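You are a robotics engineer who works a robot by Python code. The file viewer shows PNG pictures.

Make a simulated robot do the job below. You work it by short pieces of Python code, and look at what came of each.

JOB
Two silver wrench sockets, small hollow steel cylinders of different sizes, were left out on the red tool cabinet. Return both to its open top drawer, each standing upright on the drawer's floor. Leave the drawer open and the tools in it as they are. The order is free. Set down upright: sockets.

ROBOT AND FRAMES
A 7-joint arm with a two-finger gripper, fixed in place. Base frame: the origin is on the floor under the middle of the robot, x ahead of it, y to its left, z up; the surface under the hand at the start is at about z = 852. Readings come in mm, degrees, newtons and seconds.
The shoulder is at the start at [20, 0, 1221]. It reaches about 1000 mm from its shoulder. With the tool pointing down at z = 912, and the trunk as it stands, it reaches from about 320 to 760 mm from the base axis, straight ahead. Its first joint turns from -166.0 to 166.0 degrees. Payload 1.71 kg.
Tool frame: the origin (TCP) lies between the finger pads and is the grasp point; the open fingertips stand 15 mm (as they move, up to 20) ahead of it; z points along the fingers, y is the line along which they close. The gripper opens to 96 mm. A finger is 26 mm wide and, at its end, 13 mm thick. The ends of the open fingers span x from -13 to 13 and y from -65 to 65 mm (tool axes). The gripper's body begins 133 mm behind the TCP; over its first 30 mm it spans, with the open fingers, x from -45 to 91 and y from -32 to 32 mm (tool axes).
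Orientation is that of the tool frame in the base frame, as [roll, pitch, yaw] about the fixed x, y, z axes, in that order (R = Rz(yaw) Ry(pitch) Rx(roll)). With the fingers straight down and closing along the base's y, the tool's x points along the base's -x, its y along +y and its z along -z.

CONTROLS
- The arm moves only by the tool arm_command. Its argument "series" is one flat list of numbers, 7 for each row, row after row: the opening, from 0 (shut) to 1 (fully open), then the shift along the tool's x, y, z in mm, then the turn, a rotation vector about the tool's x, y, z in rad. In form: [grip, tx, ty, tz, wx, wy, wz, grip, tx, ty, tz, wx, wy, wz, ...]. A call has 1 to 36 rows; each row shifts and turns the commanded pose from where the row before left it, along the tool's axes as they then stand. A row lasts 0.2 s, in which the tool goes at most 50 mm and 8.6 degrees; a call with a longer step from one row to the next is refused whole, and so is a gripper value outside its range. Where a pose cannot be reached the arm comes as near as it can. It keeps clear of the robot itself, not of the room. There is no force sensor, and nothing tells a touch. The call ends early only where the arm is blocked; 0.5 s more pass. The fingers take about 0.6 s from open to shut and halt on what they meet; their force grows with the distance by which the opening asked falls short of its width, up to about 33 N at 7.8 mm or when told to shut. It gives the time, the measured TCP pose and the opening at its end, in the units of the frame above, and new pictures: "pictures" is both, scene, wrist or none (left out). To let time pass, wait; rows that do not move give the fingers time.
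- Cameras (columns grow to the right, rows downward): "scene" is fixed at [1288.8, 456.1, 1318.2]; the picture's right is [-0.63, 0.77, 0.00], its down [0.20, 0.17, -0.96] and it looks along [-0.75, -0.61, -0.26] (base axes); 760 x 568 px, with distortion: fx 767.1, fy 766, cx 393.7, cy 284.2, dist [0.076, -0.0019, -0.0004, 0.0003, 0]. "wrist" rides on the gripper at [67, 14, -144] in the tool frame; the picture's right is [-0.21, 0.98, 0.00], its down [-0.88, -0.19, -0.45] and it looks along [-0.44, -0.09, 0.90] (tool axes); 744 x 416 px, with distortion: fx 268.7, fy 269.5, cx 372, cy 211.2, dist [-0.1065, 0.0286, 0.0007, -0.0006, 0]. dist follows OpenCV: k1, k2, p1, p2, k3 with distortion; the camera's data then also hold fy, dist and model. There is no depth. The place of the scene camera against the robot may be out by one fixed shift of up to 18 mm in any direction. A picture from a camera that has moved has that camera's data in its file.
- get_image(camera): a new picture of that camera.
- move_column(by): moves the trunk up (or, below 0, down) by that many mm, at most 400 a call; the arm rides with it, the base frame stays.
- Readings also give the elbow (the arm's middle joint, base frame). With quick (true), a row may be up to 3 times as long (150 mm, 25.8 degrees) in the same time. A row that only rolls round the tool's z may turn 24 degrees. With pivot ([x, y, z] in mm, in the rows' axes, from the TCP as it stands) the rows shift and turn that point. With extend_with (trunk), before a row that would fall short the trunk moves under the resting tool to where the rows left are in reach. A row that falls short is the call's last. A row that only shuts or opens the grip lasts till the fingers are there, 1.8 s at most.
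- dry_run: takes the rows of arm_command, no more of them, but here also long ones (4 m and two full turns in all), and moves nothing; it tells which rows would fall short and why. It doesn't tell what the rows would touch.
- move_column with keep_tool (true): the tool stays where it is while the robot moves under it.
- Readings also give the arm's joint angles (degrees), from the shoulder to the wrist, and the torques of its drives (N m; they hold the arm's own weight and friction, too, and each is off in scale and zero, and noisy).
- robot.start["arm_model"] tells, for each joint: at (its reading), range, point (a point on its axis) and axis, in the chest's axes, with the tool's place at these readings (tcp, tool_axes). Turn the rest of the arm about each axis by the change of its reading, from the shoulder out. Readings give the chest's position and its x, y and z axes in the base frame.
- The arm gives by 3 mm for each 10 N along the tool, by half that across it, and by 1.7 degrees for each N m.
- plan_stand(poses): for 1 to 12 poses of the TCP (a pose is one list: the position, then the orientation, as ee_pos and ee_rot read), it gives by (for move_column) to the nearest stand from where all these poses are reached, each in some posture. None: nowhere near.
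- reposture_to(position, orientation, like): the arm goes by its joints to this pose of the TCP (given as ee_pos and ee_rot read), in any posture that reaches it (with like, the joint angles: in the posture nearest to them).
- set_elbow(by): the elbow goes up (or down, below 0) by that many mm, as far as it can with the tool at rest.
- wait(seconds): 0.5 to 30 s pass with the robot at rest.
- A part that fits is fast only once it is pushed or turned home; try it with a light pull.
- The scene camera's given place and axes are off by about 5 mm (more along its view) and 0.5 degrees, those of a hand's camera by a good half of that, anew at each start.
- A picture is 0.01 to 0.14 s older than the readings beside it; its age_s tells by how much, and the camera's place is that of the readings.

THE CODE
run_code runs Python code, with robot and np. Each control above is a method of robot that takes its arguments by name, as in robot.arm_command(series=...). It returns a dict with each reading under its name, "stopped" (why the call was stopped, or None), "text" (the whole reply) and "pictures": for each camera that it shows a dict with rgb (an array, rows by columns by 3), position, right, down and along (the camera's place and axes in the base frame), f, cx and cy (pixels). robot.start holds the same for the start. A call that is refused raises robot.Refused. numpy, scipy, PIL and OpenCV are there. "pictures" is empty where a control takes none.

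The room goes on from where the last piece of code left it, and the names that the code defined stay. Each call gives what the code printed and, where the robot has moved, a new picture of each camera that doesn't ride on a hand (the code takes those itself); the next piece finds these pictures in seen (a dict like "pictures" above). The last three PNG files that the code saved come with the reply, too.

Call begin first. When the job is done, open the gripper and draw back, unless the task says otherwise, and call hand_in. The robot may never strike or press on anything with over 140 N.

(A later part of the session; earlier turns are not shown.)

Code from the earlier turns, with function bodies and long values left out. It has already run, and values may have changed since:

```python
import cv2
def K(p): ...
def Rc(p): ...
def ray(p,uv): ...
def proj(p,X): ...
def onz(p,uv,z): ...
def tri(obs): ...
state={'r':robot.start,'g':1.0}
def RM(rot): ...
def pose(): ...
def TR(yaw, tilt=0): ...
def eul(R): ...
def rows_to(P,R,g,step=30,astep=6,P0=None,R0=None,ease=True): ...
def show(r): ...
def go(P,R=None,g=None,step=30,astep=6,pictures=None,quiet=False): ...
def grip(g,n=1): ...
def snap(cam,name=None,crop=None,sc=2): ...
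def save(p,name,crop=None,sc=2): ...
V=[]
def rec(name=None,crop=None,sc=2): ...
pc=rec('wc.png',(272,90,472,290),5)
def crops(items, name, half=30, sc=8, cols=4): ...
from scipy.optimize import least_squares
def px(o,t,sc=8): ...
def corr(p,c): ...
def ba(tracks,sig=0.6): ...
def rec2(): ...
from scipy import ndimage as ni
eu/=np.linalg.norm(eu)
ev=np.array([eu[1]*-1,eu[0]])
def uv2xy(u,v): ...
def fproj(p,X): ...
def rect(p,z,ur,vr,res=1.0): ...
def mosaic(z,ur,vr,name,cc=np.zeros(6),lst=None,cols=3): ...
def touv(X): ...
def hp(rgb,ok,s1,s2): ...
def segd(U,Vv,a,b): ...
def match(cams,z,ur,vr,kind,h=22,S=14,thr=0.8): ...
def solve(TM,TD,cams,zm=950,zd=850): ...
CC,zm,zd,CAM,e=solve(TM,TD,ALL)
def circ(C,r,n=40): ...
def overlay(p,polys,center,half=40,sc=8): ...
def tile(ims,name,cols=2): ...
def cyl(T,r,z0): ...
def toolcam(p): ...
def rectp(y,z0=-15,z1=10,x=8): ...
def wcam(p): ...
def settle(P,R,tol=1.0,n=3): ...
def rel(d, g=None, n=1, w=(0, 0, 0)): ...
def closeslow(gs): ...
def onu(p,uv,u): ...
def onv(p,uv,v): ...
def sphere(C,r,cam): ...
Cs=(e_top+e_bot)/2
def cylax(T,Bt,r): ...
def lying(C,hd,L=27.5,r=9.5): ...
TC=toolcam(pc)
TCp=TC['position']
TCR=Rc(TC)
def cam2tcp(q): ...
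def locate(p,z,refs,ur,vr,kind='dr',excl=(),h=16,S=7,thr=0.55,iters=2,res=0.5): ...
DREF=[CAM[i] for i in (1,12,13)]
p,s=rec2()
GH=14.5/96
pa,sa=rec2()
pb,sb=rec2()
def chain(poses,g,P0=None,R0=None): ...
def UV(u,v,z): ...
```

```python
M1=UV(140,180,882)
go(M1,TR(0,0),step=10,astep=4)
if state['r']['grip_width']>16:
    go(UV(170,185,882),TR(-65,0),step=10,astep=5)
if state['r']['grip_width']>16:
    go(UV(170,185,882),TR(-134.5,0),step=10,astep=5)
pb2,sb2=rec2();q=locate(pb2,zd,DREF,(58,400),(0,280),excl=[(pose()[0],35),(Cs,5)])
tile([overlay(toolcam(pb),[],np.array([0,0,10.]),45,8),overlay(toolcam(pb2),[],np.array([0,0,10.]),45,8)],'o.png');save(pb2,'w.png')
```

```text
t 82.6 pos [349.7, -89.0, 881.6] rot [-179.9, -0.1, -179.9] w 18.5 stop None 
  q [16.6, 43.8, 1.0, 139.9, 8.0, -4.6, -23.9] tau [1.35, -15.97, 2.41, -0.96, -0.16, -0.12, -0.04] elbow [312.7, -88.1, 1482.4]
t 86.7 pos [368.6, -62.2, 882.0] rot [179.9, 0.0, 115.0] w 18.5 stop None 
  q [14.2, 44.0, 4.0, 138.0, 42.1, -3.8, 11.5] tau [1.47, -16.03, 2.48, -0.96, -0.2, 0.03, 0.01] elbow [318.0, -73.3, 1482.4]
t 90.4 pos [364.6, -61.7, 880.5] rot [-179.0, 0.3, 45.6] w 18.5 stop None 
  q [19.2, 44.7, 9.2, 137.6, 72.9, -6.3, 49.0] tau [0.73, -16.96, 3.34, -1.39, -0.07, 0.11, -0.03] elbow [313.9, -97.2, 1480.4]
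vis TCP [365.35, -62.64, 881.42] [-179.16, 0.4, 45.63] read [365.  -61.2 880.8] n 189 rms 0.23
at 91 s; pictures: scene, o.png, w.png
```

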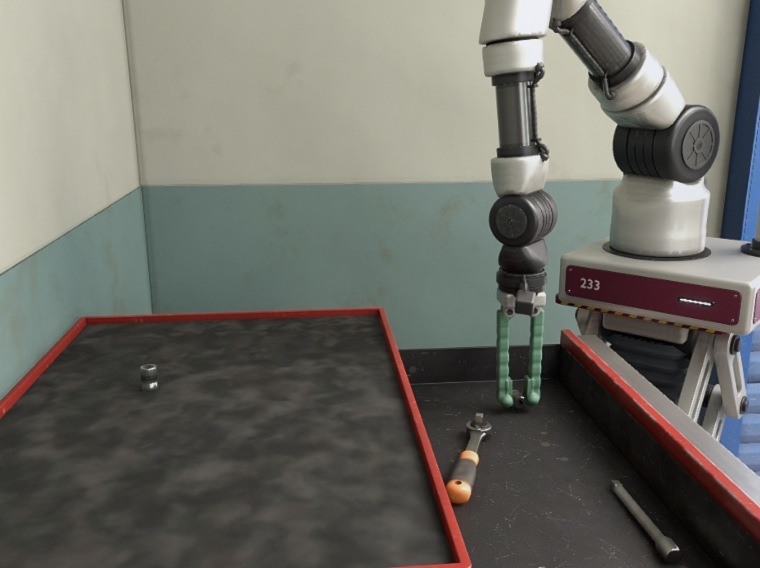

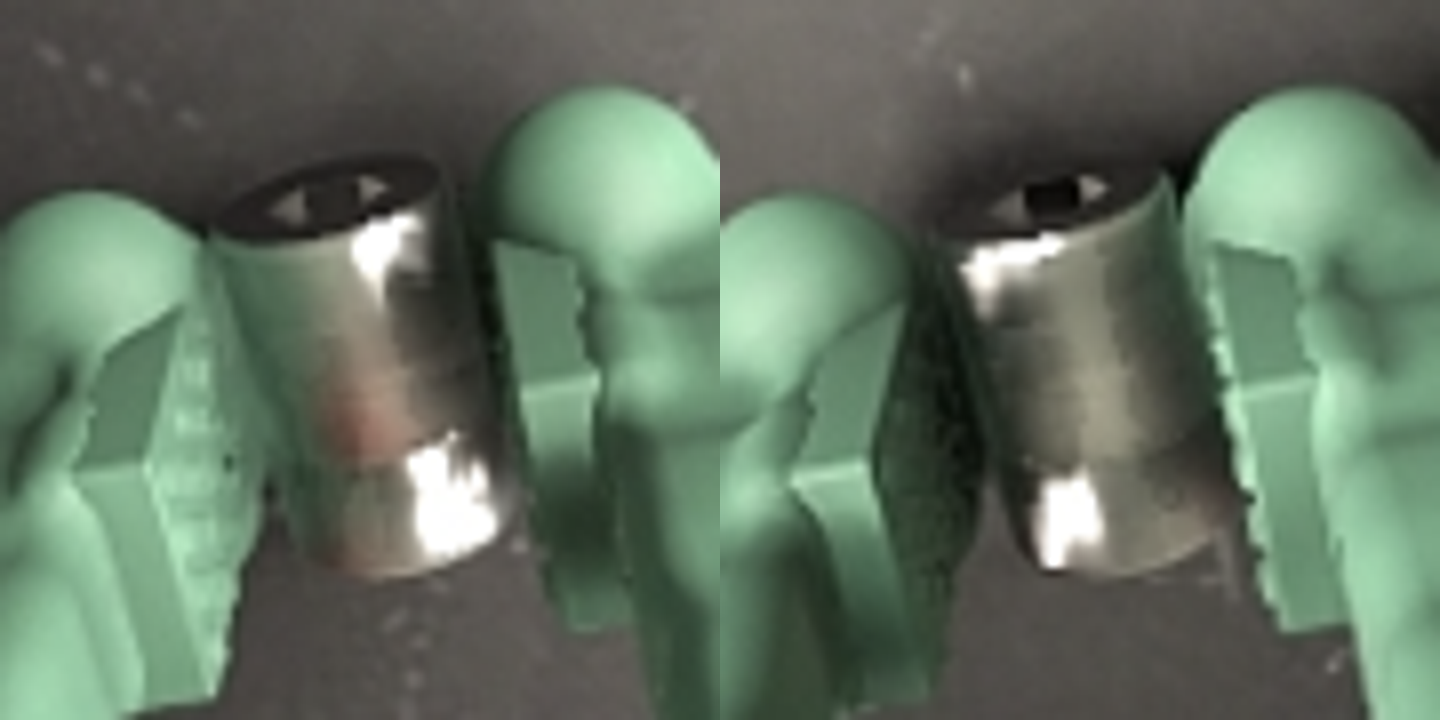

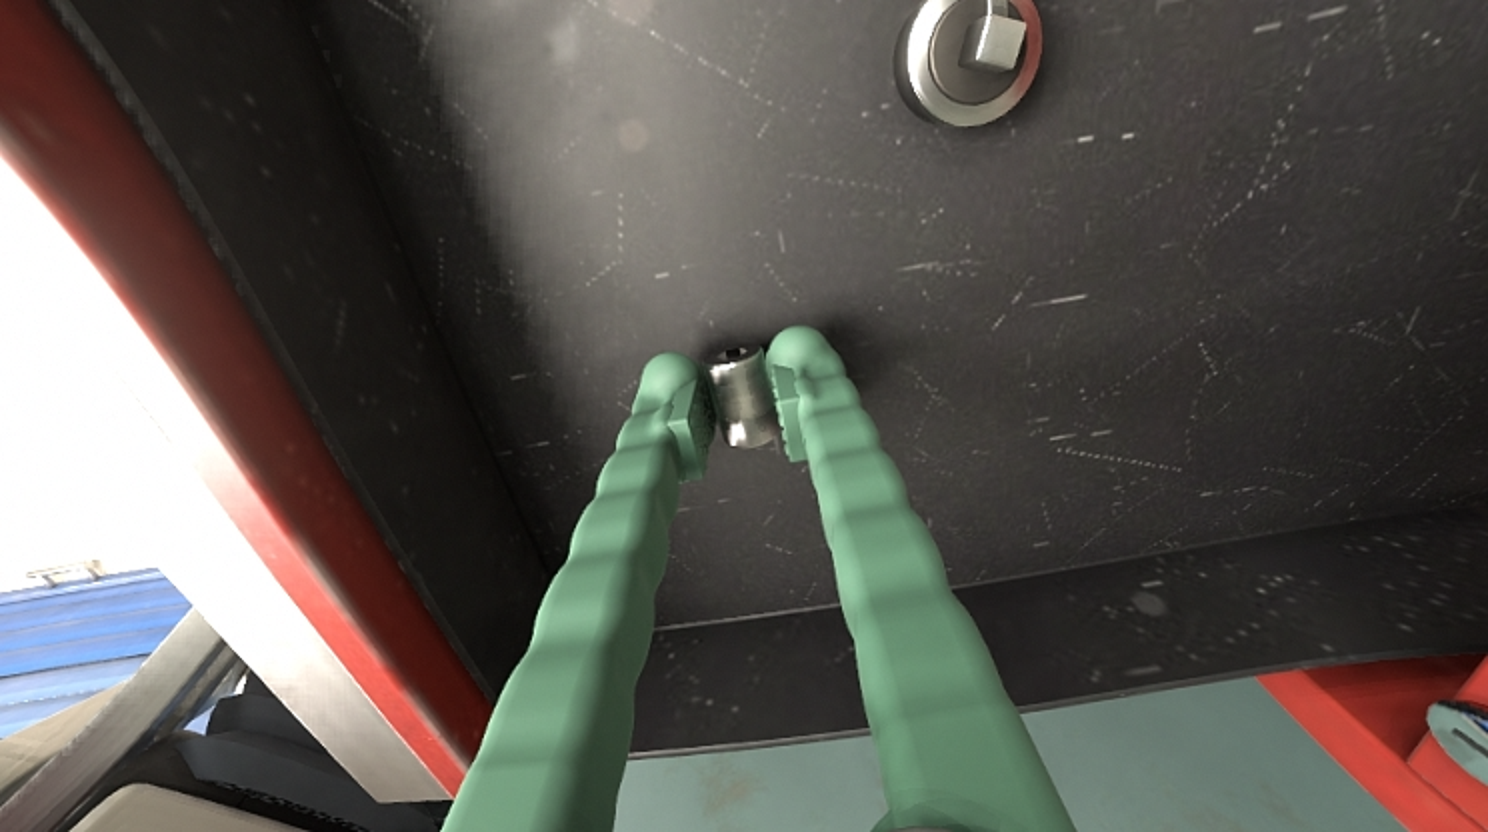

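```python
rel([0,0,-6],n=3)
p,s=rec2();q=locate(p,zd,DREF,(58,400),(0,280),excl=[(pose()[0],35)])
zz=cam2tcp(q)[0][2]
rel([0,0,872.5-zz],n=2)
p,s=rec2();q=locate(p,zd,DREF,(58,400),(0,280),excl=[(pose()[0],35)])
closeslow([0.19,0.19,0.225,0.225,0.26,0.3,0.36,0.45,0.45])
p,s=rec2()
rel([0,0,40],n=4)
state['r']=robot.wait(seconds=1.0)
p2,s2=rec2();q2=locate(p2,zd,DREF,(58,400),(0,280),excl=[(pose()[0],35)])
C2=cam2tcp(q)[0]*[1,1,0]+[0,0,zd+9.6]
tile([overlay(toolcam(p),[],np.array([0,0,10.]),45,8),overlay(q2,lying(C2,-134.4),C2,45,8)],'o.png');print(C2)
```

```text
t 91.8 pos [366.6, -63.8, 875.0] rot [-179.0, 0.3, 45.7] w 18.5 stop None 
  q [21.9, 46.0, 12.2, 137.1, 73.4, -8.6, 47.7] tau [1.29, -17.14, 3.85, -1.08, -0.02, -0.08, -0.06] elbow [317.3, -109.2, 1473.2]
vis TCP [366.25, -63.76, 876.2] [-179.13, 0.36, 45.6] read [366.3 -63.9 875.3] n 216 rms 0.22
t 93.0 pos [366.5, -63.4, 871.9] rot [-179.1, 0.3, 45.6] w 18.5 stop None 
  q [23.0, 46.7, 13.5, 137.1, 71.9, -9.9, 49.0] tau [1.63, -16.15, 3.92, -1.31, -0.09, 0.01, -0.04] elbow [316.8, -114.4, 1473.6]
vis TCP [365.83, -63.42, 872.6] [-179.14, 0.32, 45.6] read [366.6 -63.4 871.7] n 205 rms 0.22
t 96.3 pos [366.5, -63.7, 871.4] rot [-179.5, 0.0, 45.4] w 43.8 stop None 
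  q [24.8, 47.1, 15.4, 137.4, 70.0, -11.5, 50.7] tau [0.82, -16.73, 3.68, -1.0, -0.07, 0.11, -0.02] elbow [314.7, -125.9, 1467.5]
t 98.2 pos [366.5, -63.5, 912.5] rot [-179.3, 0.2, 45.6] w 43.8 stop None 
  q [-0.3, 39.4, -13.1, 138.7, 74.8, 9.0, 49.8] tau [1.22, -15.14, -0.08, -1.7, -0.19, 0.1, 0.02] elbow [304.4, -6.8, 1506.3]
vis TCP [365.44, -62.12, 913.03] [-179.31, 0.33, 45.59] read [366.6 -63.1 912.3] n 208 rms 0.71
[365.8 -63.4 861.3]
at 100 s; pictures: scene, o.png
```

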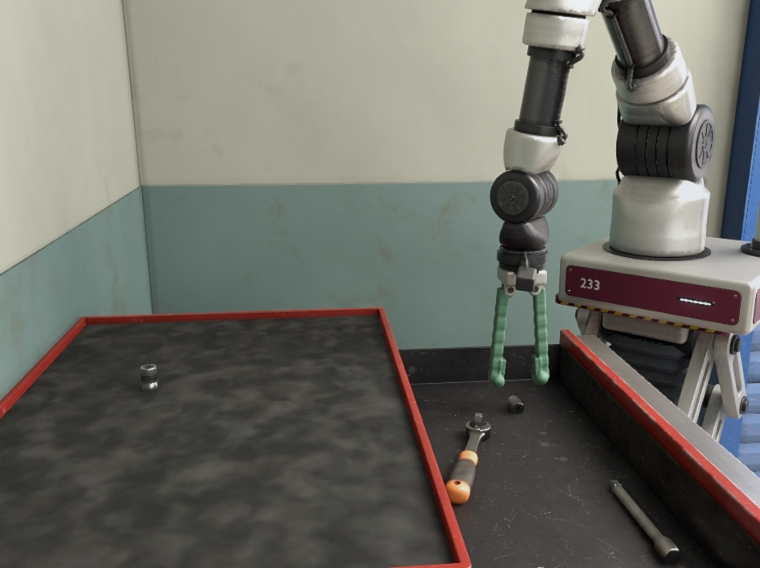

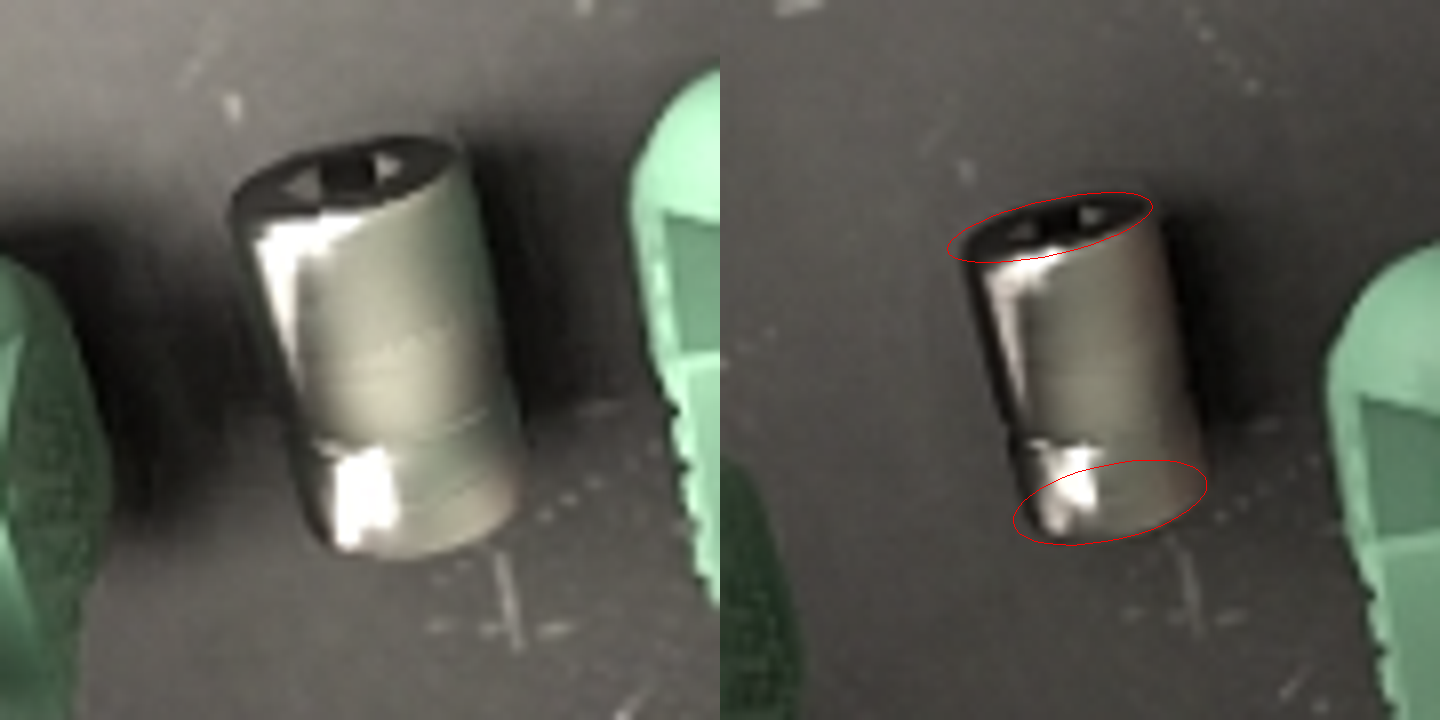

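```python
go(UV(270,170,990),TR(-134.5,0),step=30)
go(UV(270,170,990),TR(-45,0),astep=8)
go(UV(270,170,990),TR(45.6,0),astep=8)
go(UV(240,180,960),TR(45.6,-55),astep=5)
p,s=rec2();save(p,'w.png')
```

```text
t 101.5 pos [445.5, -2.4, 991.8] rot [179.4, -0.3, 45.6] w 43.8 stop None 
  q [-32.2, 36.7, -40.4, 127.0, 48.5, 31.0, 88.8] tau [1.19, -14.93, -2.74, -3.69, 0.03, -0.14, -0.08] elbow [257.7, 118.6, 1526.3]
t 104.6 pos [448.5, -0.4, 987.9] rot [-179.8, 0.1, 134.5] w 43.8 stop None 
  q [-14.5, 32.0, -17.9, 126.0, 22.9, 24.1, 23.7] tau [1.24, -15.44, 0.05, -3.81, 0.03, -0.09, -0.05] elbow [255.8, 52.8, 1543.4]
t 107.7 pos [449.0, -3.7, 990.7] rot [179.8, 0.1, -134.2] w 43.8 stop None 
  q [4.2, 30.4, 4.5, 125.9, -5.2, 22.8, -41.5] tau [1.27, -15.68, 2.72, -4.4, -0.03, 0.15, 0.0] elbow [257.4, -14.2, 1547.5]
t 110.9 pos [419.5, -14.3, 960.2] rot [-179.8, -54.8, -134.3] w 43.8 stop None 
  q [-22.4, 58.2, -11.5, 96.3, -18.2, 74.2, -20.5] tau [1.54, -21.12, -0.71, -3.76, -0.43, 1.45, -0.05] elbow [357.5, 131.1, 1399.5]
at 111 s; pictures: scene, w.png
```

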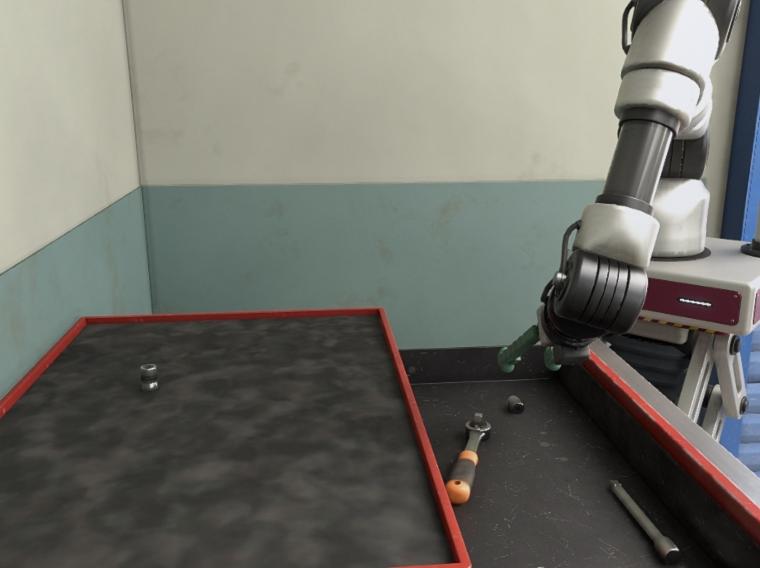

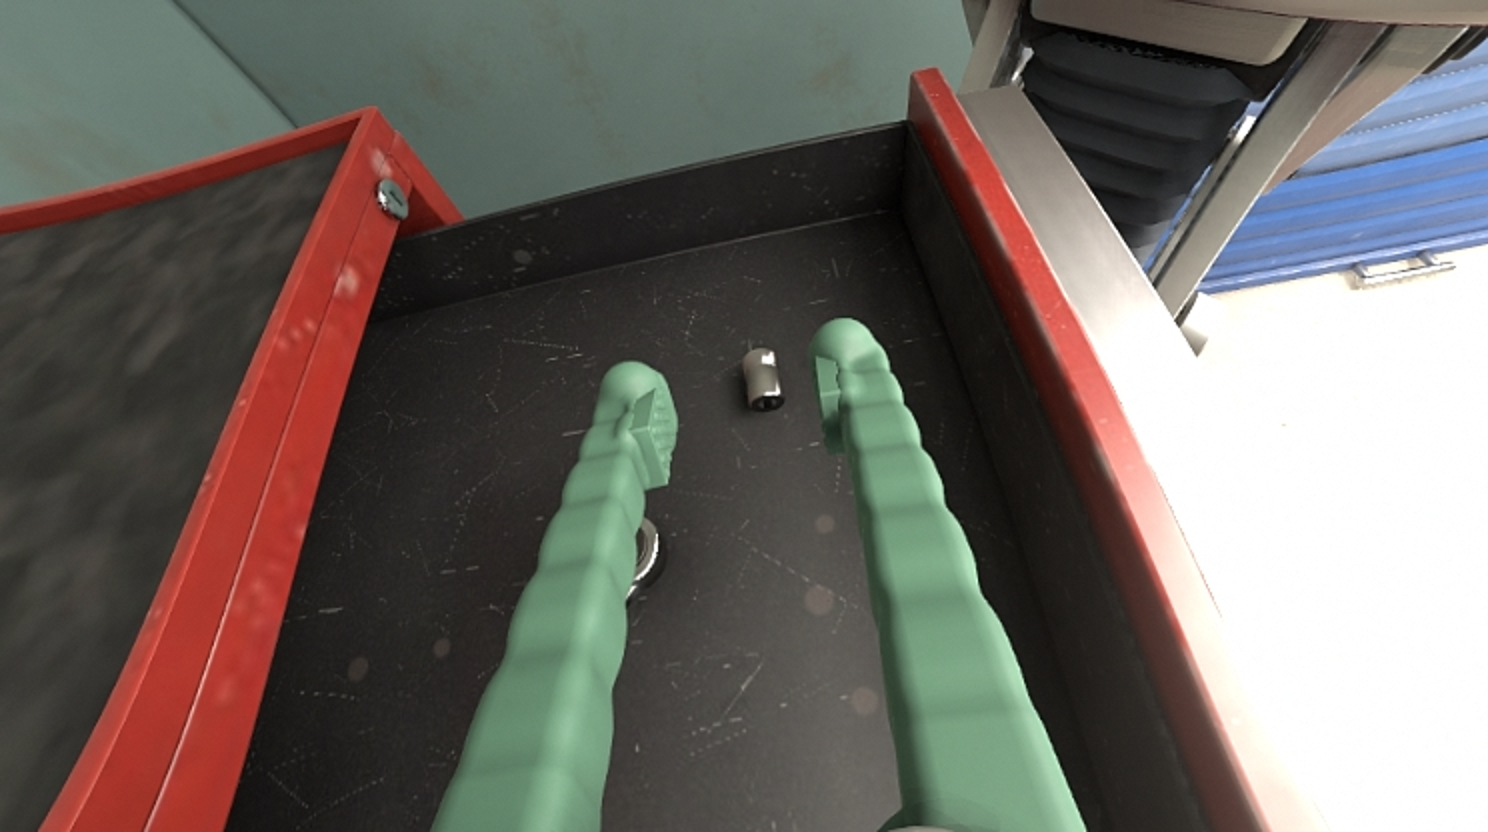

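```python
hA=np.array([np.cos(np.radians(45.6)),np.sin(np.radians(45.6)),0]);R2=TR(45.6,-55)
C2=np.array([365.3,-62.9,861.3])
G2=C2+7.25*hA-R2@np.array([-7.5,0,11.5]);print(G2)
go(G2+[0,0,40],R2,step=15)
go(G2+[0,0,20],R2,step=8)
p,s=rec2();q=locate(p,zd,DREF,(58,400),(0,280),excl=[(C2,30)])
tile([overlay(q,lying(C2,45.6),C2,45,8),overlay(s,[],C2,60,6)],'o.png')
```

```text
[374.  -54.1 874. ]
t 113.4 pos [373.8, -54.7, 913.9] rot [179.9, -54.8, -134.2] w 43.8 stop None 
  q [-20.7, 61.1, -12.6, 105.0, -20.2, 62.4, -18.0] tau [1.02, -20.78, -1.52, -1.84, -0.5, 1.4, -0.01] elbow [368.7, 123.6, 1381.0]
t 114.9 pos [372.8, -54.6, 894.6] rot [180.0, -54.8, -134.8] w 43.8 stop None 
  q [-20.3, 63.8, -12.2, 103.4, -19.8, 61.7, -17.6] tau [0.85, -20.22, -1.05, -2.09, -0.33, 1.44, 0.02] elbow [378.5, 123.0, 1364.0]
vis TCP [373.13, -54.01, 893.82] [179.85, -54.85, -134.73] read [373.9 -54.4 892.9] n 214 rms 0.1
at 115 s; pictures: scene, o.png
```

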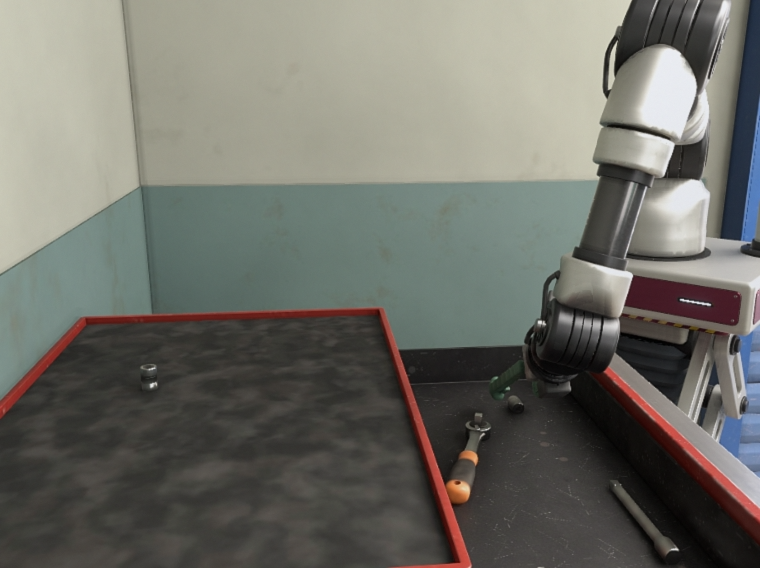

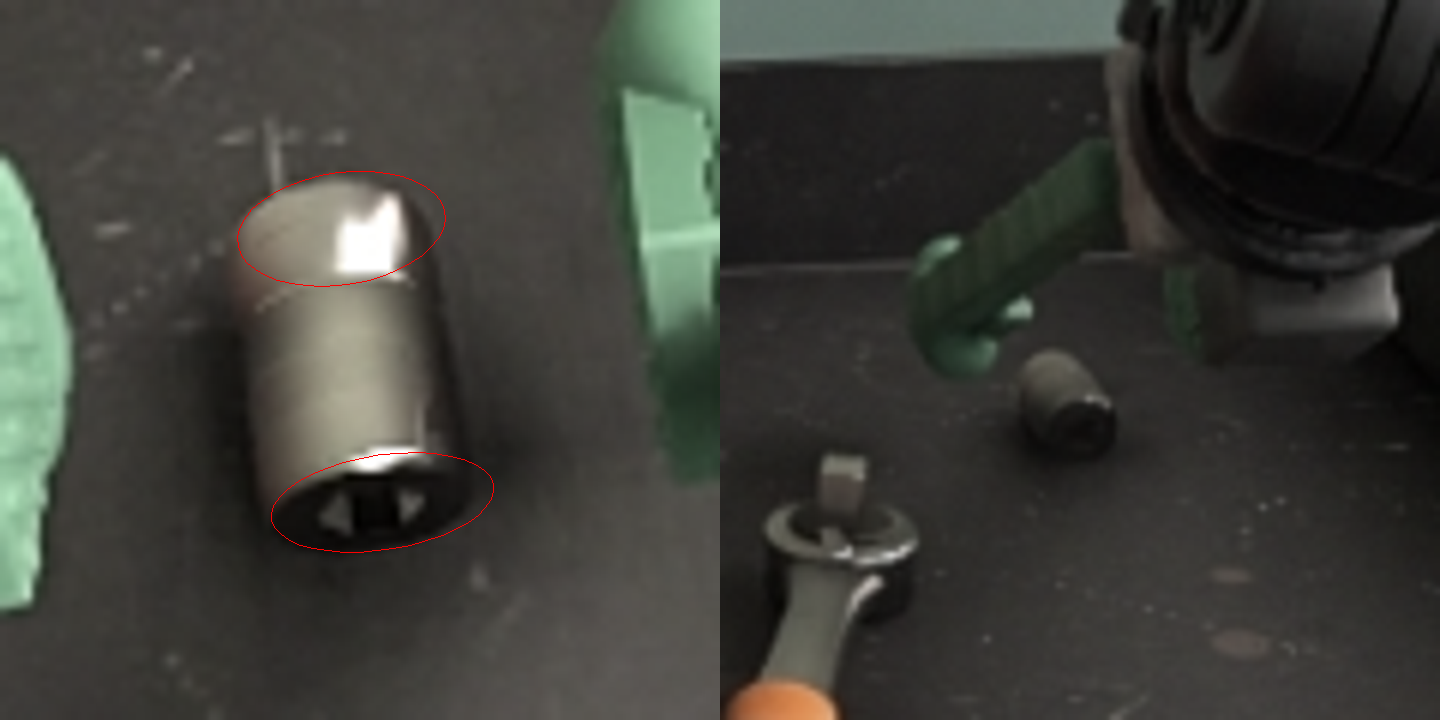

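```python
C2=C2-0.8*R2[:,1]+0.3*hA
G2=C2+7.25*hA-R2@np.array([-7.5,0,11.5]);print(G2)
def vis(excl=(),ur=(58,400)):
    p,s=rec2();q=locate(p,zd,DREF,ur,(0,280),excl=excl);return cam2tcp(q)+(p,s,q)
Pv=cam2tcp(q)[0]
rel(G2+[0,0,4]-Pv,g=0.36,n=5)
Pv,Rv,p,s,q=vis([(C2,30)])
for zt in (876.0,874.5):
    d=G2-Pv;d[2]=zt-Pv[2];rel(d,n=1);Pv,Rv,p,s,q=vis([(C2,30)])
tile([overlay(q,lying(C2,45.6),C2,45,8),overlay(s,[],C2,30,12)],'o.png')
```

```text
[374.7 -54.4 874. ]
t 116.6 pos [375.0, -55.3, 877.0] rot [-179.8, -55.3, -134.9] w 34.5 stop None 
  q [-20.1, 66.3, -12.1, 101.6, -19.6, 61.4, -17.1] tau [1.33, -21.28, -1.48, -2.08, -0.45, 1.41, -0.04] elbow [378.9, 125.4, 1346.6]
vis TCP [374.48, -55.01, 878.0] [-179.89, -55.21, -135.0] read [374.9 -55.3 877.3] n 219 rms 0.11
t 117.6 pos [376.5, -55.1, 877.0] rot [-179.7, -55.2, -135.1] w 34.5 stop None 
  q [-20.1, 66.5, -12.0, 101.3, -19.6, 61.5, -17.1] tau [0.79, -20.85, -0.93, -2.46, -0.38, 1.6, 0.0] elbow [383.3, 122.4, 1346.5]
vis TCP [375.28, -54.02, 876.32] [-179.9, -55.22, -135.01] read [376.3 -55.2 877. ] n 216 rms 0.1
t 118.6 pos [373.5, -56.0, 874.2] rot [-179.9, -55.3, -135.1] w 34.5 stop None 
  q [-20.1, 66.7, -12.0, 101.4, -19.6, 61.2, -17.0] tau [1.02, -21.13, -1.24, -2.29, -0.38, 1.55, 0.01] elbow [383.7, 125.5, 1347.5]
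vis TCP [374.5, -54.35, 874.67] [-179.9, -55.21, -135.0] read [373.6 -55.9 874.2] n 216 rms 0.1
at 119 s; pictures: scene, o.png
```

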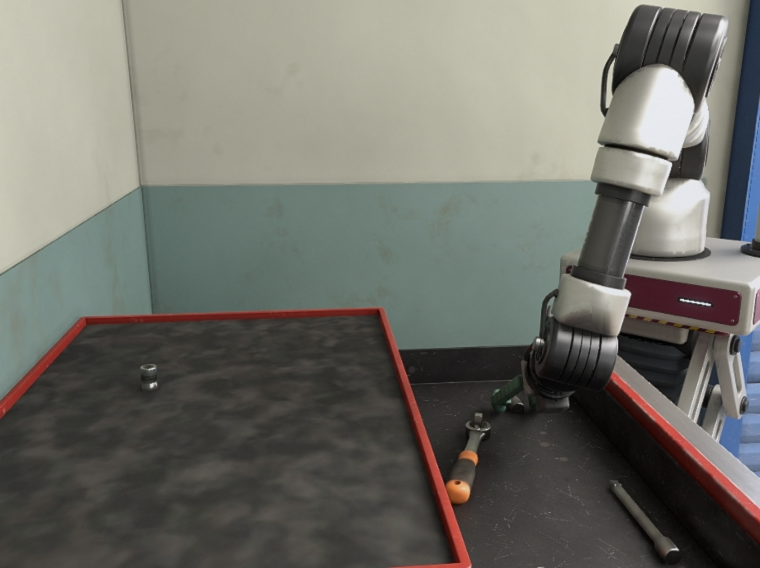

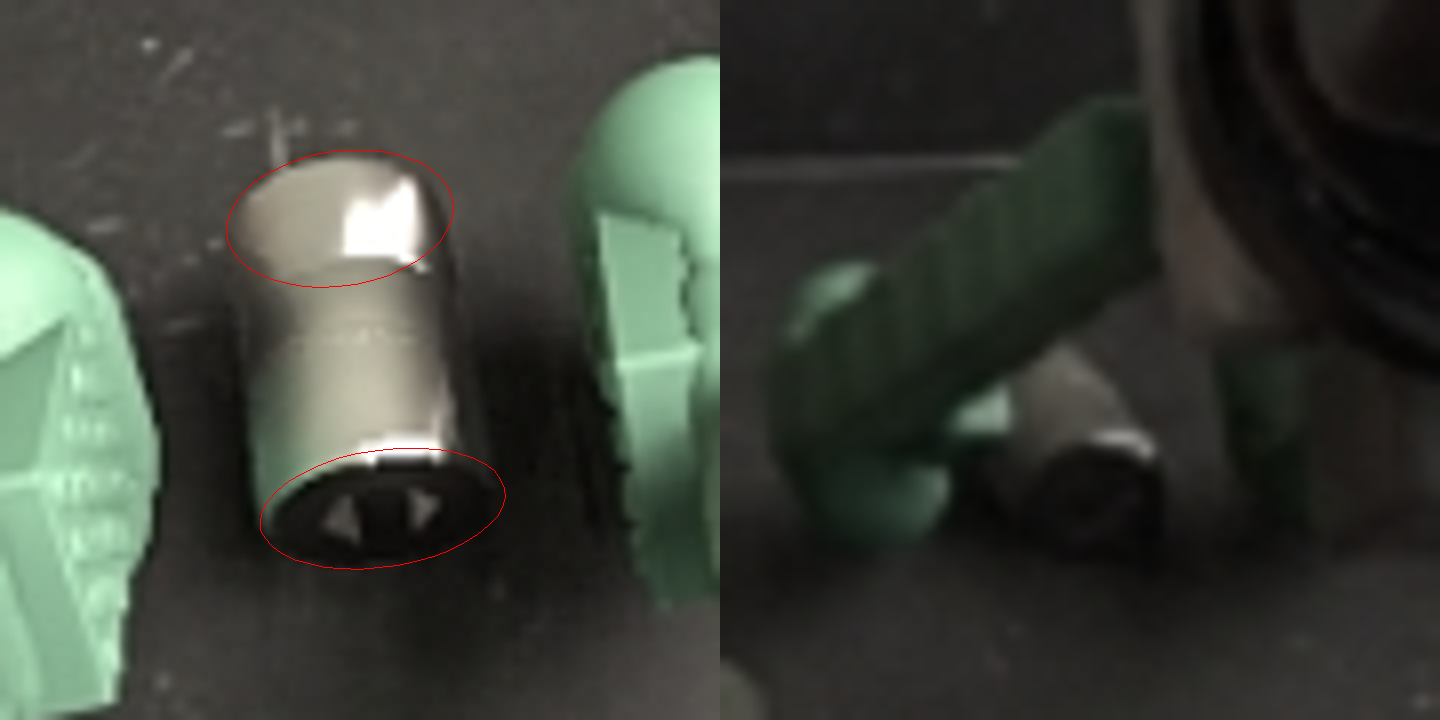

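```python
for i in range(4):
    z0=Pv[2];rel([0,0,-1.0],n=1);Pv,Rv,p,s,q=vis([(C2,30)])
    print('dz',Pv[2]-z0)
    if Pv[2]-z0>-0.45: break
tile([overlay(q,lying(C2,45.6),C2,45,8),overlay(s,[],C2,30,12)],'o.png')
```

```text
t 119.8 pos [374.3, -56.0, 873.5] rot [-179.9, -55.3, -135.1] w 34.5 stop None 
  q [-20.0, 66.8, -12.0, 101.3, -19.6, 61.1, -17.0] tau [1.19, -21.12, -1.66, -1.97, -0.53, 1.37, 0.0] elbow [385.2, 122.3, 1343.8]
vis TCP [374.47, -55.15, 873.24] [-179.88, -55.22, -135.02] read [374.2 -56.  873.4] n 217 rms 0.1
dz -1.4299054661307764
t 120.7 pos [374.8, -55.6, 872.3] rot [-179.9, -55.3, -135.2] w 34.5 stop None 
  q [-20.1, 66.9, -12.0, 101.2, -19.6, 61.1, -16.9] tau [1.22, -20.53, -1.18, -2.2, -0.4, 1.52, -0.01] elbow [387.0, 128.1, 1344.5]
vis TCP [374.51, -54.77, 872.52] [-179.87, -55.22, -135.02] read [374.8 -55.6 872.3] n 218 rms 0.1
dz -0.7206069602929119
t 121.7 pos [374.4, -55.0, 872.1] rot [-179.8, -55.3, -135.1] w 34.5 stop None 
  q [-20.1, 67.0, -12.0, 101.1, -19.6, 61.1, -16.9] tau [1.1, -20.55, -1.6, -2.17, -0.37, 1.55, -0.02] elbow [387.0, 128.1, 1344.5]
vis TCP [374.52, -54.46, 871.83] [-179.88, -55.21, -135.01] read [374.4 -55.  872.1] n 219 rms 0.1
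dz -0.6858285106219455
t 122.7 pos [375.5, -56.1, 871.0] rot [-179.8, -55.3, -134.9] w 34.5 stop None 
  q [-20.1, 67.1, -12.0, 101.0, -19.5, 61.1, -16.9] tau [0.79, -20.83, -1.21, -2.3, -0.3, 1.4, -0.01] elbow [385.4, 123.5, 1341.7]
vis TCP [374.51, -54.25, 871.26] [-179.9, -55.21, -134.98] read [375.5 -56.  871. ] n 220 rms 0.1
dz -0.5725773502574611
at 123 s; pictures: scene, o.png
```

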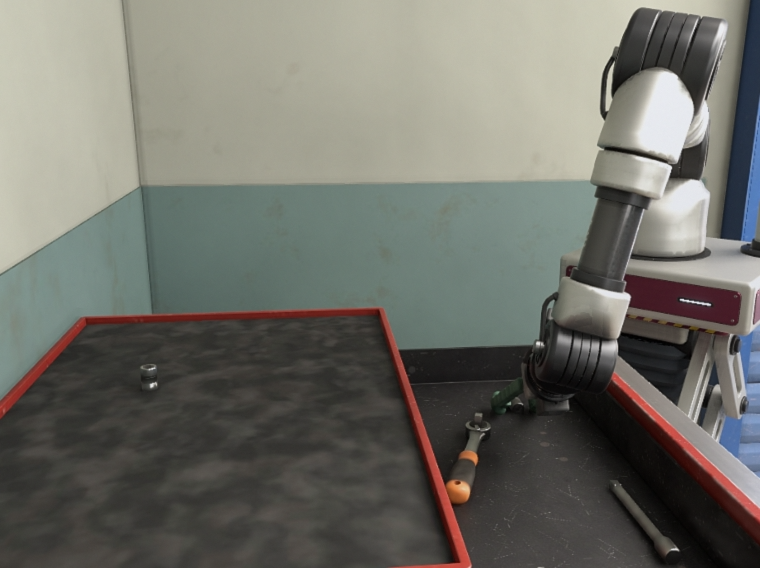

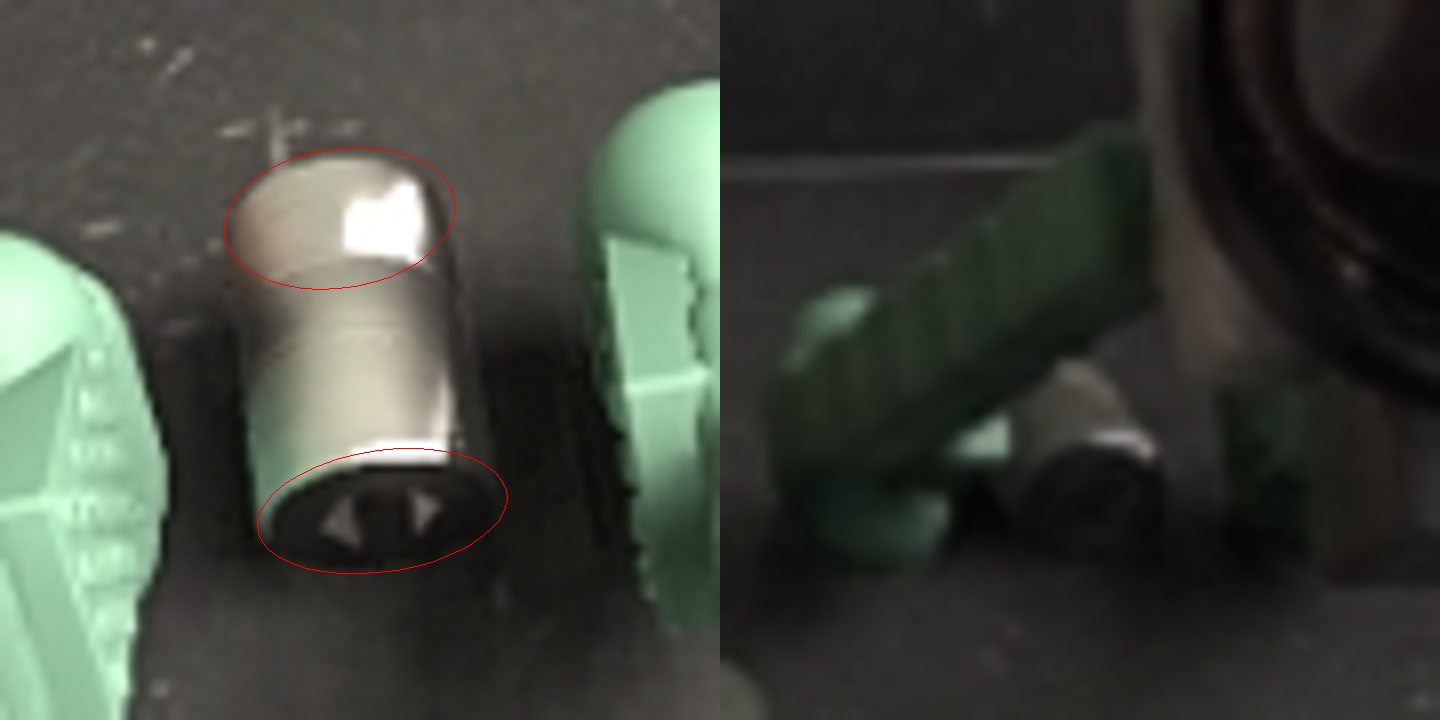

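```python
rel(0.8*hA+[0,0,0.1],n=1)
closeslow([0.3,0.26,0.225,0.19,GH,GH,GH])
Pg,Rg,pg,sg,qg=vis([(C2,30)])
rel([0,0,8],n=3)
Pv,Rv,p,s,q=vis([(C2,30)]);print(state['r']['grip_width'])
sockT=[(c_-Pg)@Rg for c_ in lying(C2,45.6)]
tile([overlay(toolcam(pg),sockT,np.array([0,0,10.]),45,8),overlay(toolcam(p),sockT,np.array([0,0,10.]),45,8)],'o.png')
```

```text
t 123.6 pos [375.7, -56.2, 871.0] rot [-179.9, -55.3, -134.9] w 34.9 stop None 
  q [-20.1, 67.2, -12.0, 101.0, -19.6, 61.2, -17.0] tau [1.53, -20.49, -1.61, -2.47, -0.57, 0.63, 0.0] elbow [385.4, 123.5, 1341.7]
t 126.2 pos [375.6, -55.5, 870.5] rot [-179.4, -55.2, -135.0] w 18.3 stop None 
  q [-20.3, 67.0, -12.1, 101.2, -19.8, 60.8, -16.8] tau [1.33, -19.71, -1.45, -1.67, -0.29, 0.68, 0.0] elbow [386.1, 126.3, 1341.9]
vis TCP [375.51, -54.4, 871.31] [-179.54, -55.07, -134.94] read [375.6 -55.5 870.5] n 228 rms 0.11
t 127.6 pos [376.2, -55.5, 880.7] rot [-179.3, -55.2, -135.1] w 18.3 stop None 
  q [-20.4, 65.9, -12.2, 102.0, -19.9, 61.0, -16.9] tau [1.2, -20.86, -1.53, -1.93, -0.42, 1.61, -0.03] elbow [383.0, 123.9, 1352.1]
vis TCP [375.08, -54.99, 879.15] [-179.43, -55.07, -135.05] read [376.2 -55.5 880.5] n 225 rms 0.1
18.3
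at 128 s; pictures: scene, o.png
```

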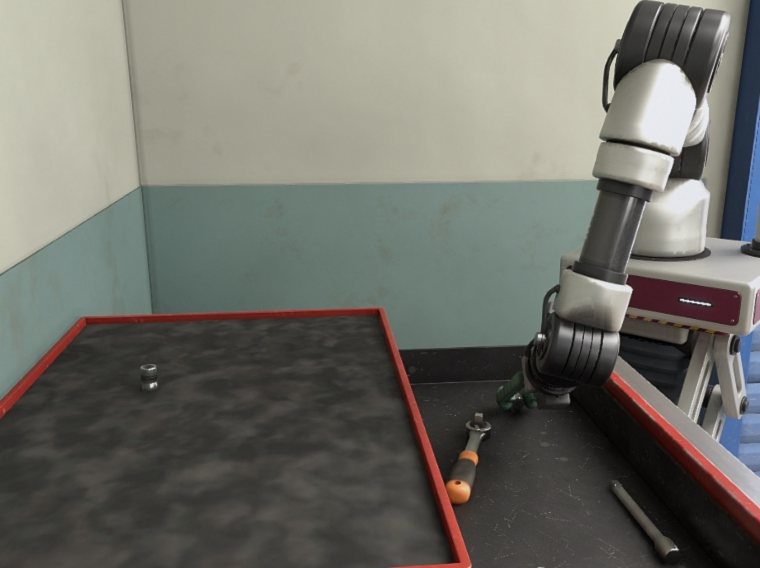

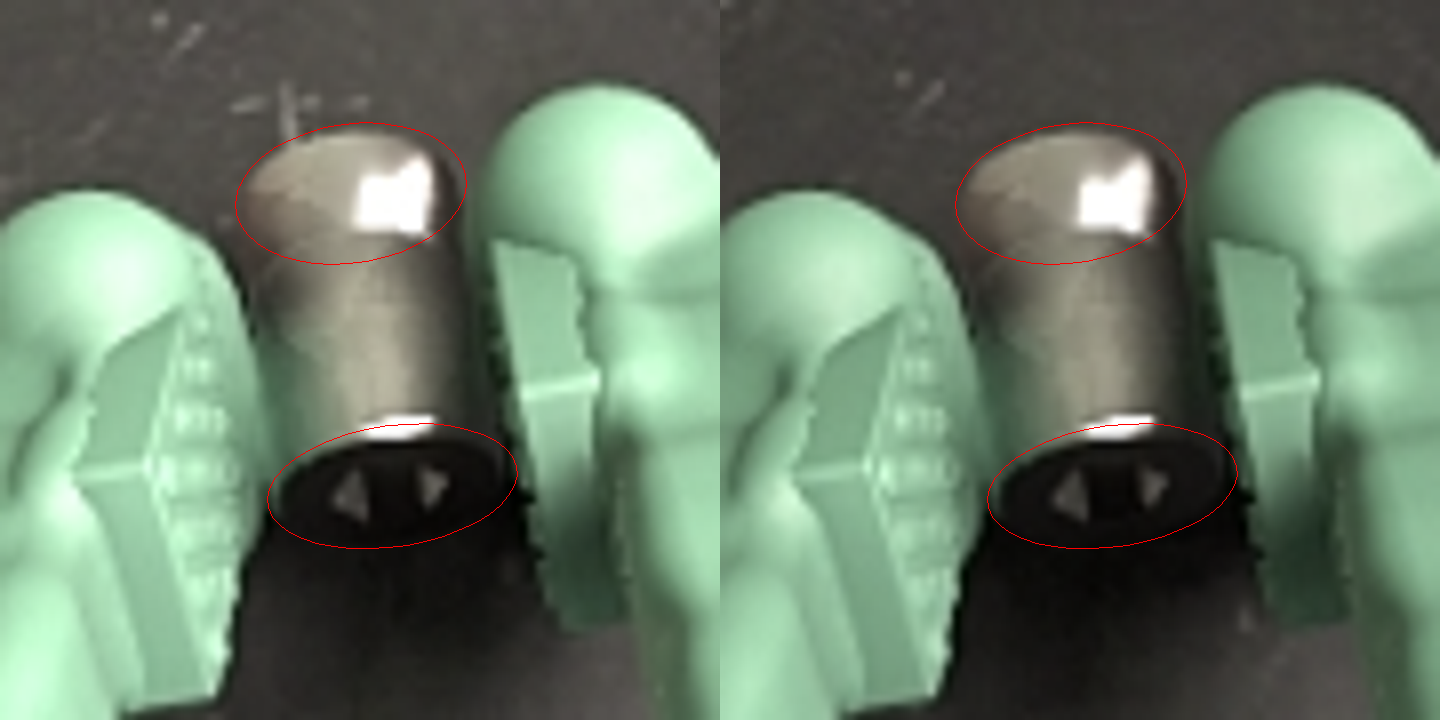

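```python
axT=Rg.T@hA; cenT=(C2-Pg)@Rg; cenT[1]=0; baseT=cenT-13.5*axT
print(axT*100,cenT,baseT)
go(pose()[0]+[0,0,14],R2,step=6)
go(UV(310,185,895),R2,step=12)
ims=[]
for t in (-25,5,35):
    if state['r']['grip_width']<16: break
    go(UV(310,185,897),TR(45.6,t),step=10,astep=3.5)
    p,s=rec2();ims.append(overlay(toolcam(p),sockT,np.array([0,0,10.]),40,6))
tile(ims,'o.png',3)
tile([overlay(s,[],pose()[0]-[0,0,15],36,10)],'o2.png')
```

```text
[-57.3   0.3 -82. ] [-0.8  0.  16.3] [ 6.9 -0.  27.4]
t 129.4 pos [375.0, -54.8, 892.3] rot [179.7, -55.1, -134.3] w 18.3 stop None 
  q [-20.2, 64.1, -12.1, 102.8, -19.9, 62.0, -17.6] tau [1.02, -20.82, -1.47, -1.92, -0.46, 1.73, -0.05] elbow [376.4, 122.3, 1361.2]
t 132.4 pos [464.8, 36.3, 895.0] rot [179.7, -55.1, -134.3] w 18.3 stop None 
  q [-23.0, 71.0, -8.5, 77.1, -15.6, 82.0, -19.2] tau [0.88, -23.44, -0.68, -3.95, -0.55, 1.42, 0.0] elbow [384.7, 147.0, 1315.9]
t 134.9 pos [465.0, 35.7, 897.5] rot [-179.9, -24.8, -134.5] w 18.3 stop None 
  q [-16.3, 52.8, -4.7, 103.7, -14.0, 44.5, -20.9] tau [1.17, -20.79, 0.42, -3.56, -0.32, 0.79, -0.01] elbow [349.3, 95.1, 1435.4]
t 137.8 pos [466.3, 37.2, 896.2] rot [-179.7, 5.3, -134.4] w 18.3 stop None 
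  q [2.6, 44.1, 6.8, 125.0, -11.7, 6.3, -31.9] tau [0.98, -18.42, 3.47, -2.68, -0.17, -0.2, -0.12] elbow [324.6, -10.5, 1484.7]
t 140.9 pos [463.7, 37.5, 898.0] rot [179.7, 34.8, -134.6] w 18.3 stop None 
  q [36.2, 53.8, 27.4, 137.2, -25.9, -24.7, -42.6] tau [1.59, -17.18, 7.44, -0.79, -0.48, -0.73, -0.03] elbow [307.8, -187.9, 1429.8]
at 141 s; pictures: scene, o.png, o2.png
```

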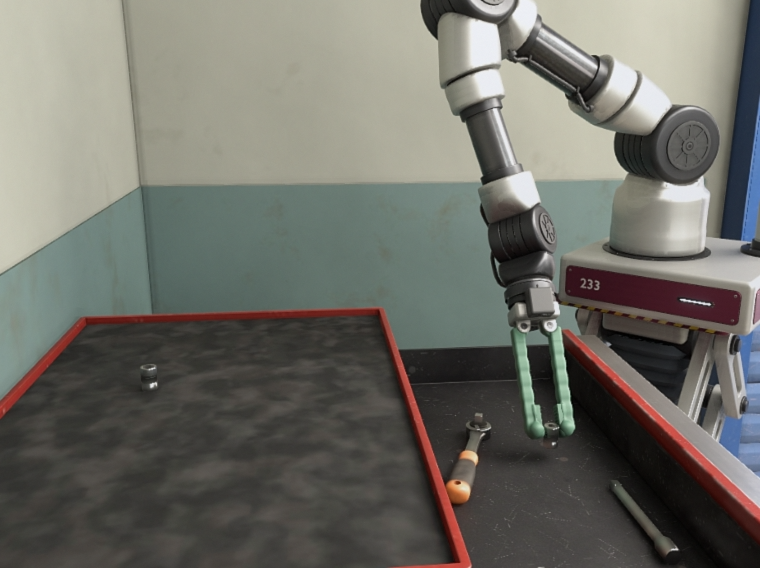

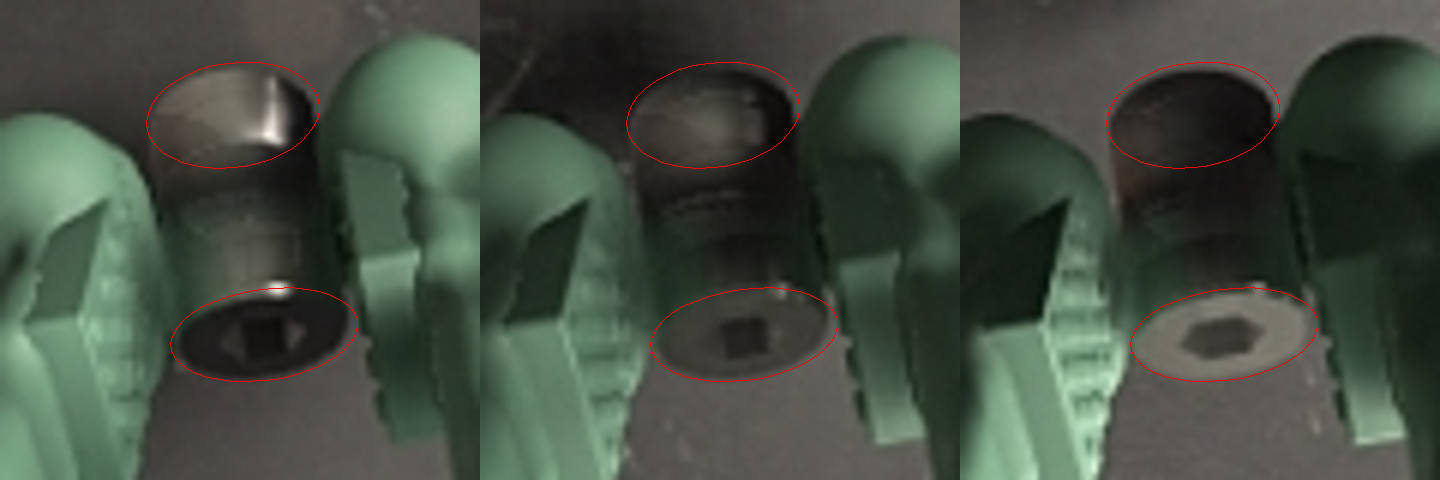

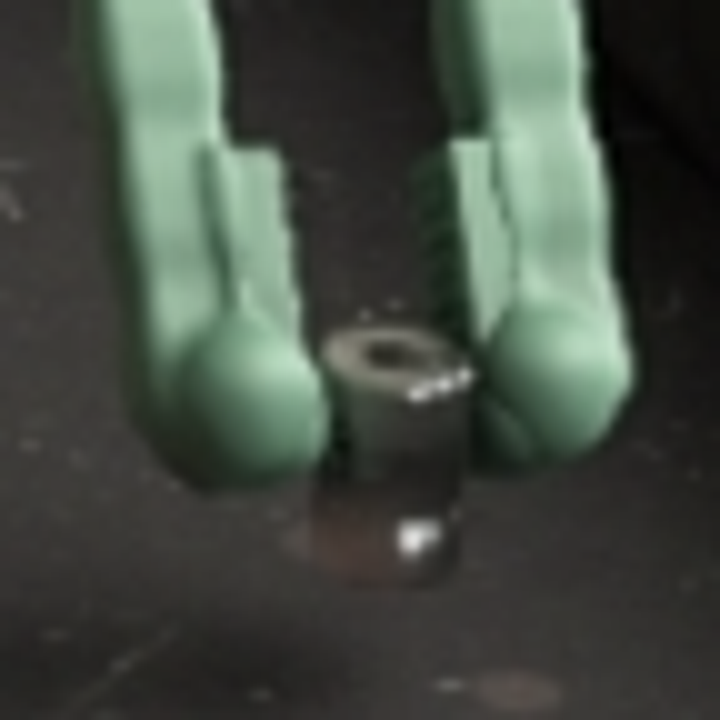

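```python
def status(Pv,Rv):
    b=Pv+Rv@baseT;a=Rv@axT
    print('   base over floor %.2f'%(b[2]-zd),'tilt deg',np.round(np.degrees(a[:2]),2).tolist(),'uv',np.round(touv(b),1).tolist(),'tau',state['r']['joint torques']);return b[2]-zd
EX=lambda:[(pose()[0],40)]
Pv,Rv,p,s,q=vis(EX(),ur=(150,560));hb=status(Pv,Rv)
rel([0,0,-(hb-4)],n=5)
Pv,Rv,p,s,q=vis(EX(),ur=(150,560));hb=status(Pv,Rv)
rel([0,0,-(hb-1)],n=2)
Pv,Rv,p,s,q=vis(EX(),ur=(150,560));hb=status(Pv,Rv)
rel([0,0,-hb],n=1)
Pv,Rv,p,s,q=vis(EX(),ur=(150,560));hb=status(Pv,Rv)
tile([overlay(toolcam(p),sockT,np.array([0,0,10.]),45,8),overlay(s,[],pose()[0]-[0,0,15],36,10)],'o.png')
```

```text
vis TCP [463.95, 37.25, 898.36] [179.54, 34.79, -134.6] read [464.   37.6 897.5] n 56 rms 0.18
   base over floor 20.21 tilt deg [0.25, -0.06] uv [319.4, 186.3] tau [1.31, -17.06, 7.36, -0.57, -0.38, -0.8, -0.01]
t 143.2 pos [465.0, 37.2, 881.2] rot [179.7, 34.6, -134.5] w 18.3 stop None 
  q [35.1, 56.4, 25.8, 136.0, -26.0, -26.3, -43.5] tau [0.76, -17.31, 6.75, -0.8, -0.25, -0.83, -0.03] elbow [317.1, -189.2, 1413.0]
vis TCP [464.27, 37.45, 882.09] [179.53, 34.76, -134.56] read [464.9  37.3 881.5] n 69 rms 0.78
   base over floor 3.93 tilt deg [0.28, -0.04] uv [319.8, 186.3] tau [1.39, -17.39, 6.89, -0.4, -0.41, -0.82, -0.05]
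t 144.3 pos [466.7, 37.8, 879.4] rot [179.7, 34.7, -134.5] w 18.3 stop None 
  q [35.0, 56.7, 25.7, 135.8, -26.1, -26.5, -43.6] tau [1.77, -16.09, 6.58, -0.37, -0.32, -0.54, -0.09] elbow [323.3, -188.5, 1414.5]
vis TCP [464.66, 37.24, 879.84] [179.61, 34.9, -134.55] read [466.7  37.8 879.4] n 76 rms 0.22
   base over floor 1.71 tilt deg [0.13, -0.09] uv [319.9, 185.8] tau [1.4, -16.53, 5.89, -0.27, -0.19, -0.39, 0.01]
t 145.2 pos [466.6, 37.8, 879.3] rot [179.8, 35.0, -134.6] w 18.3 stop None 
  q [35.1, 56.8, 25.7, 135.8, -26.2, -26.7, -43.7] tau [1.48, -14.71, 4.28, -0.45, -0.06, 0.34, -0.03] elbow [319.3, -193.1, 1412.5]
vis TCP [464.65, 37.19, 879.64] [179.63, 35.05, -134.48] read [466.7  37.7 879.1] n 71 rms 0.19
   base over floor 1.52 tilt deg [0.02, -0.18] uv [320.0, 185.8] tau [1.64, -15.31, 4.39, -0.1, 0.02, 0.41, 0.0]
at 146 s; pictures: scene, o.png
```

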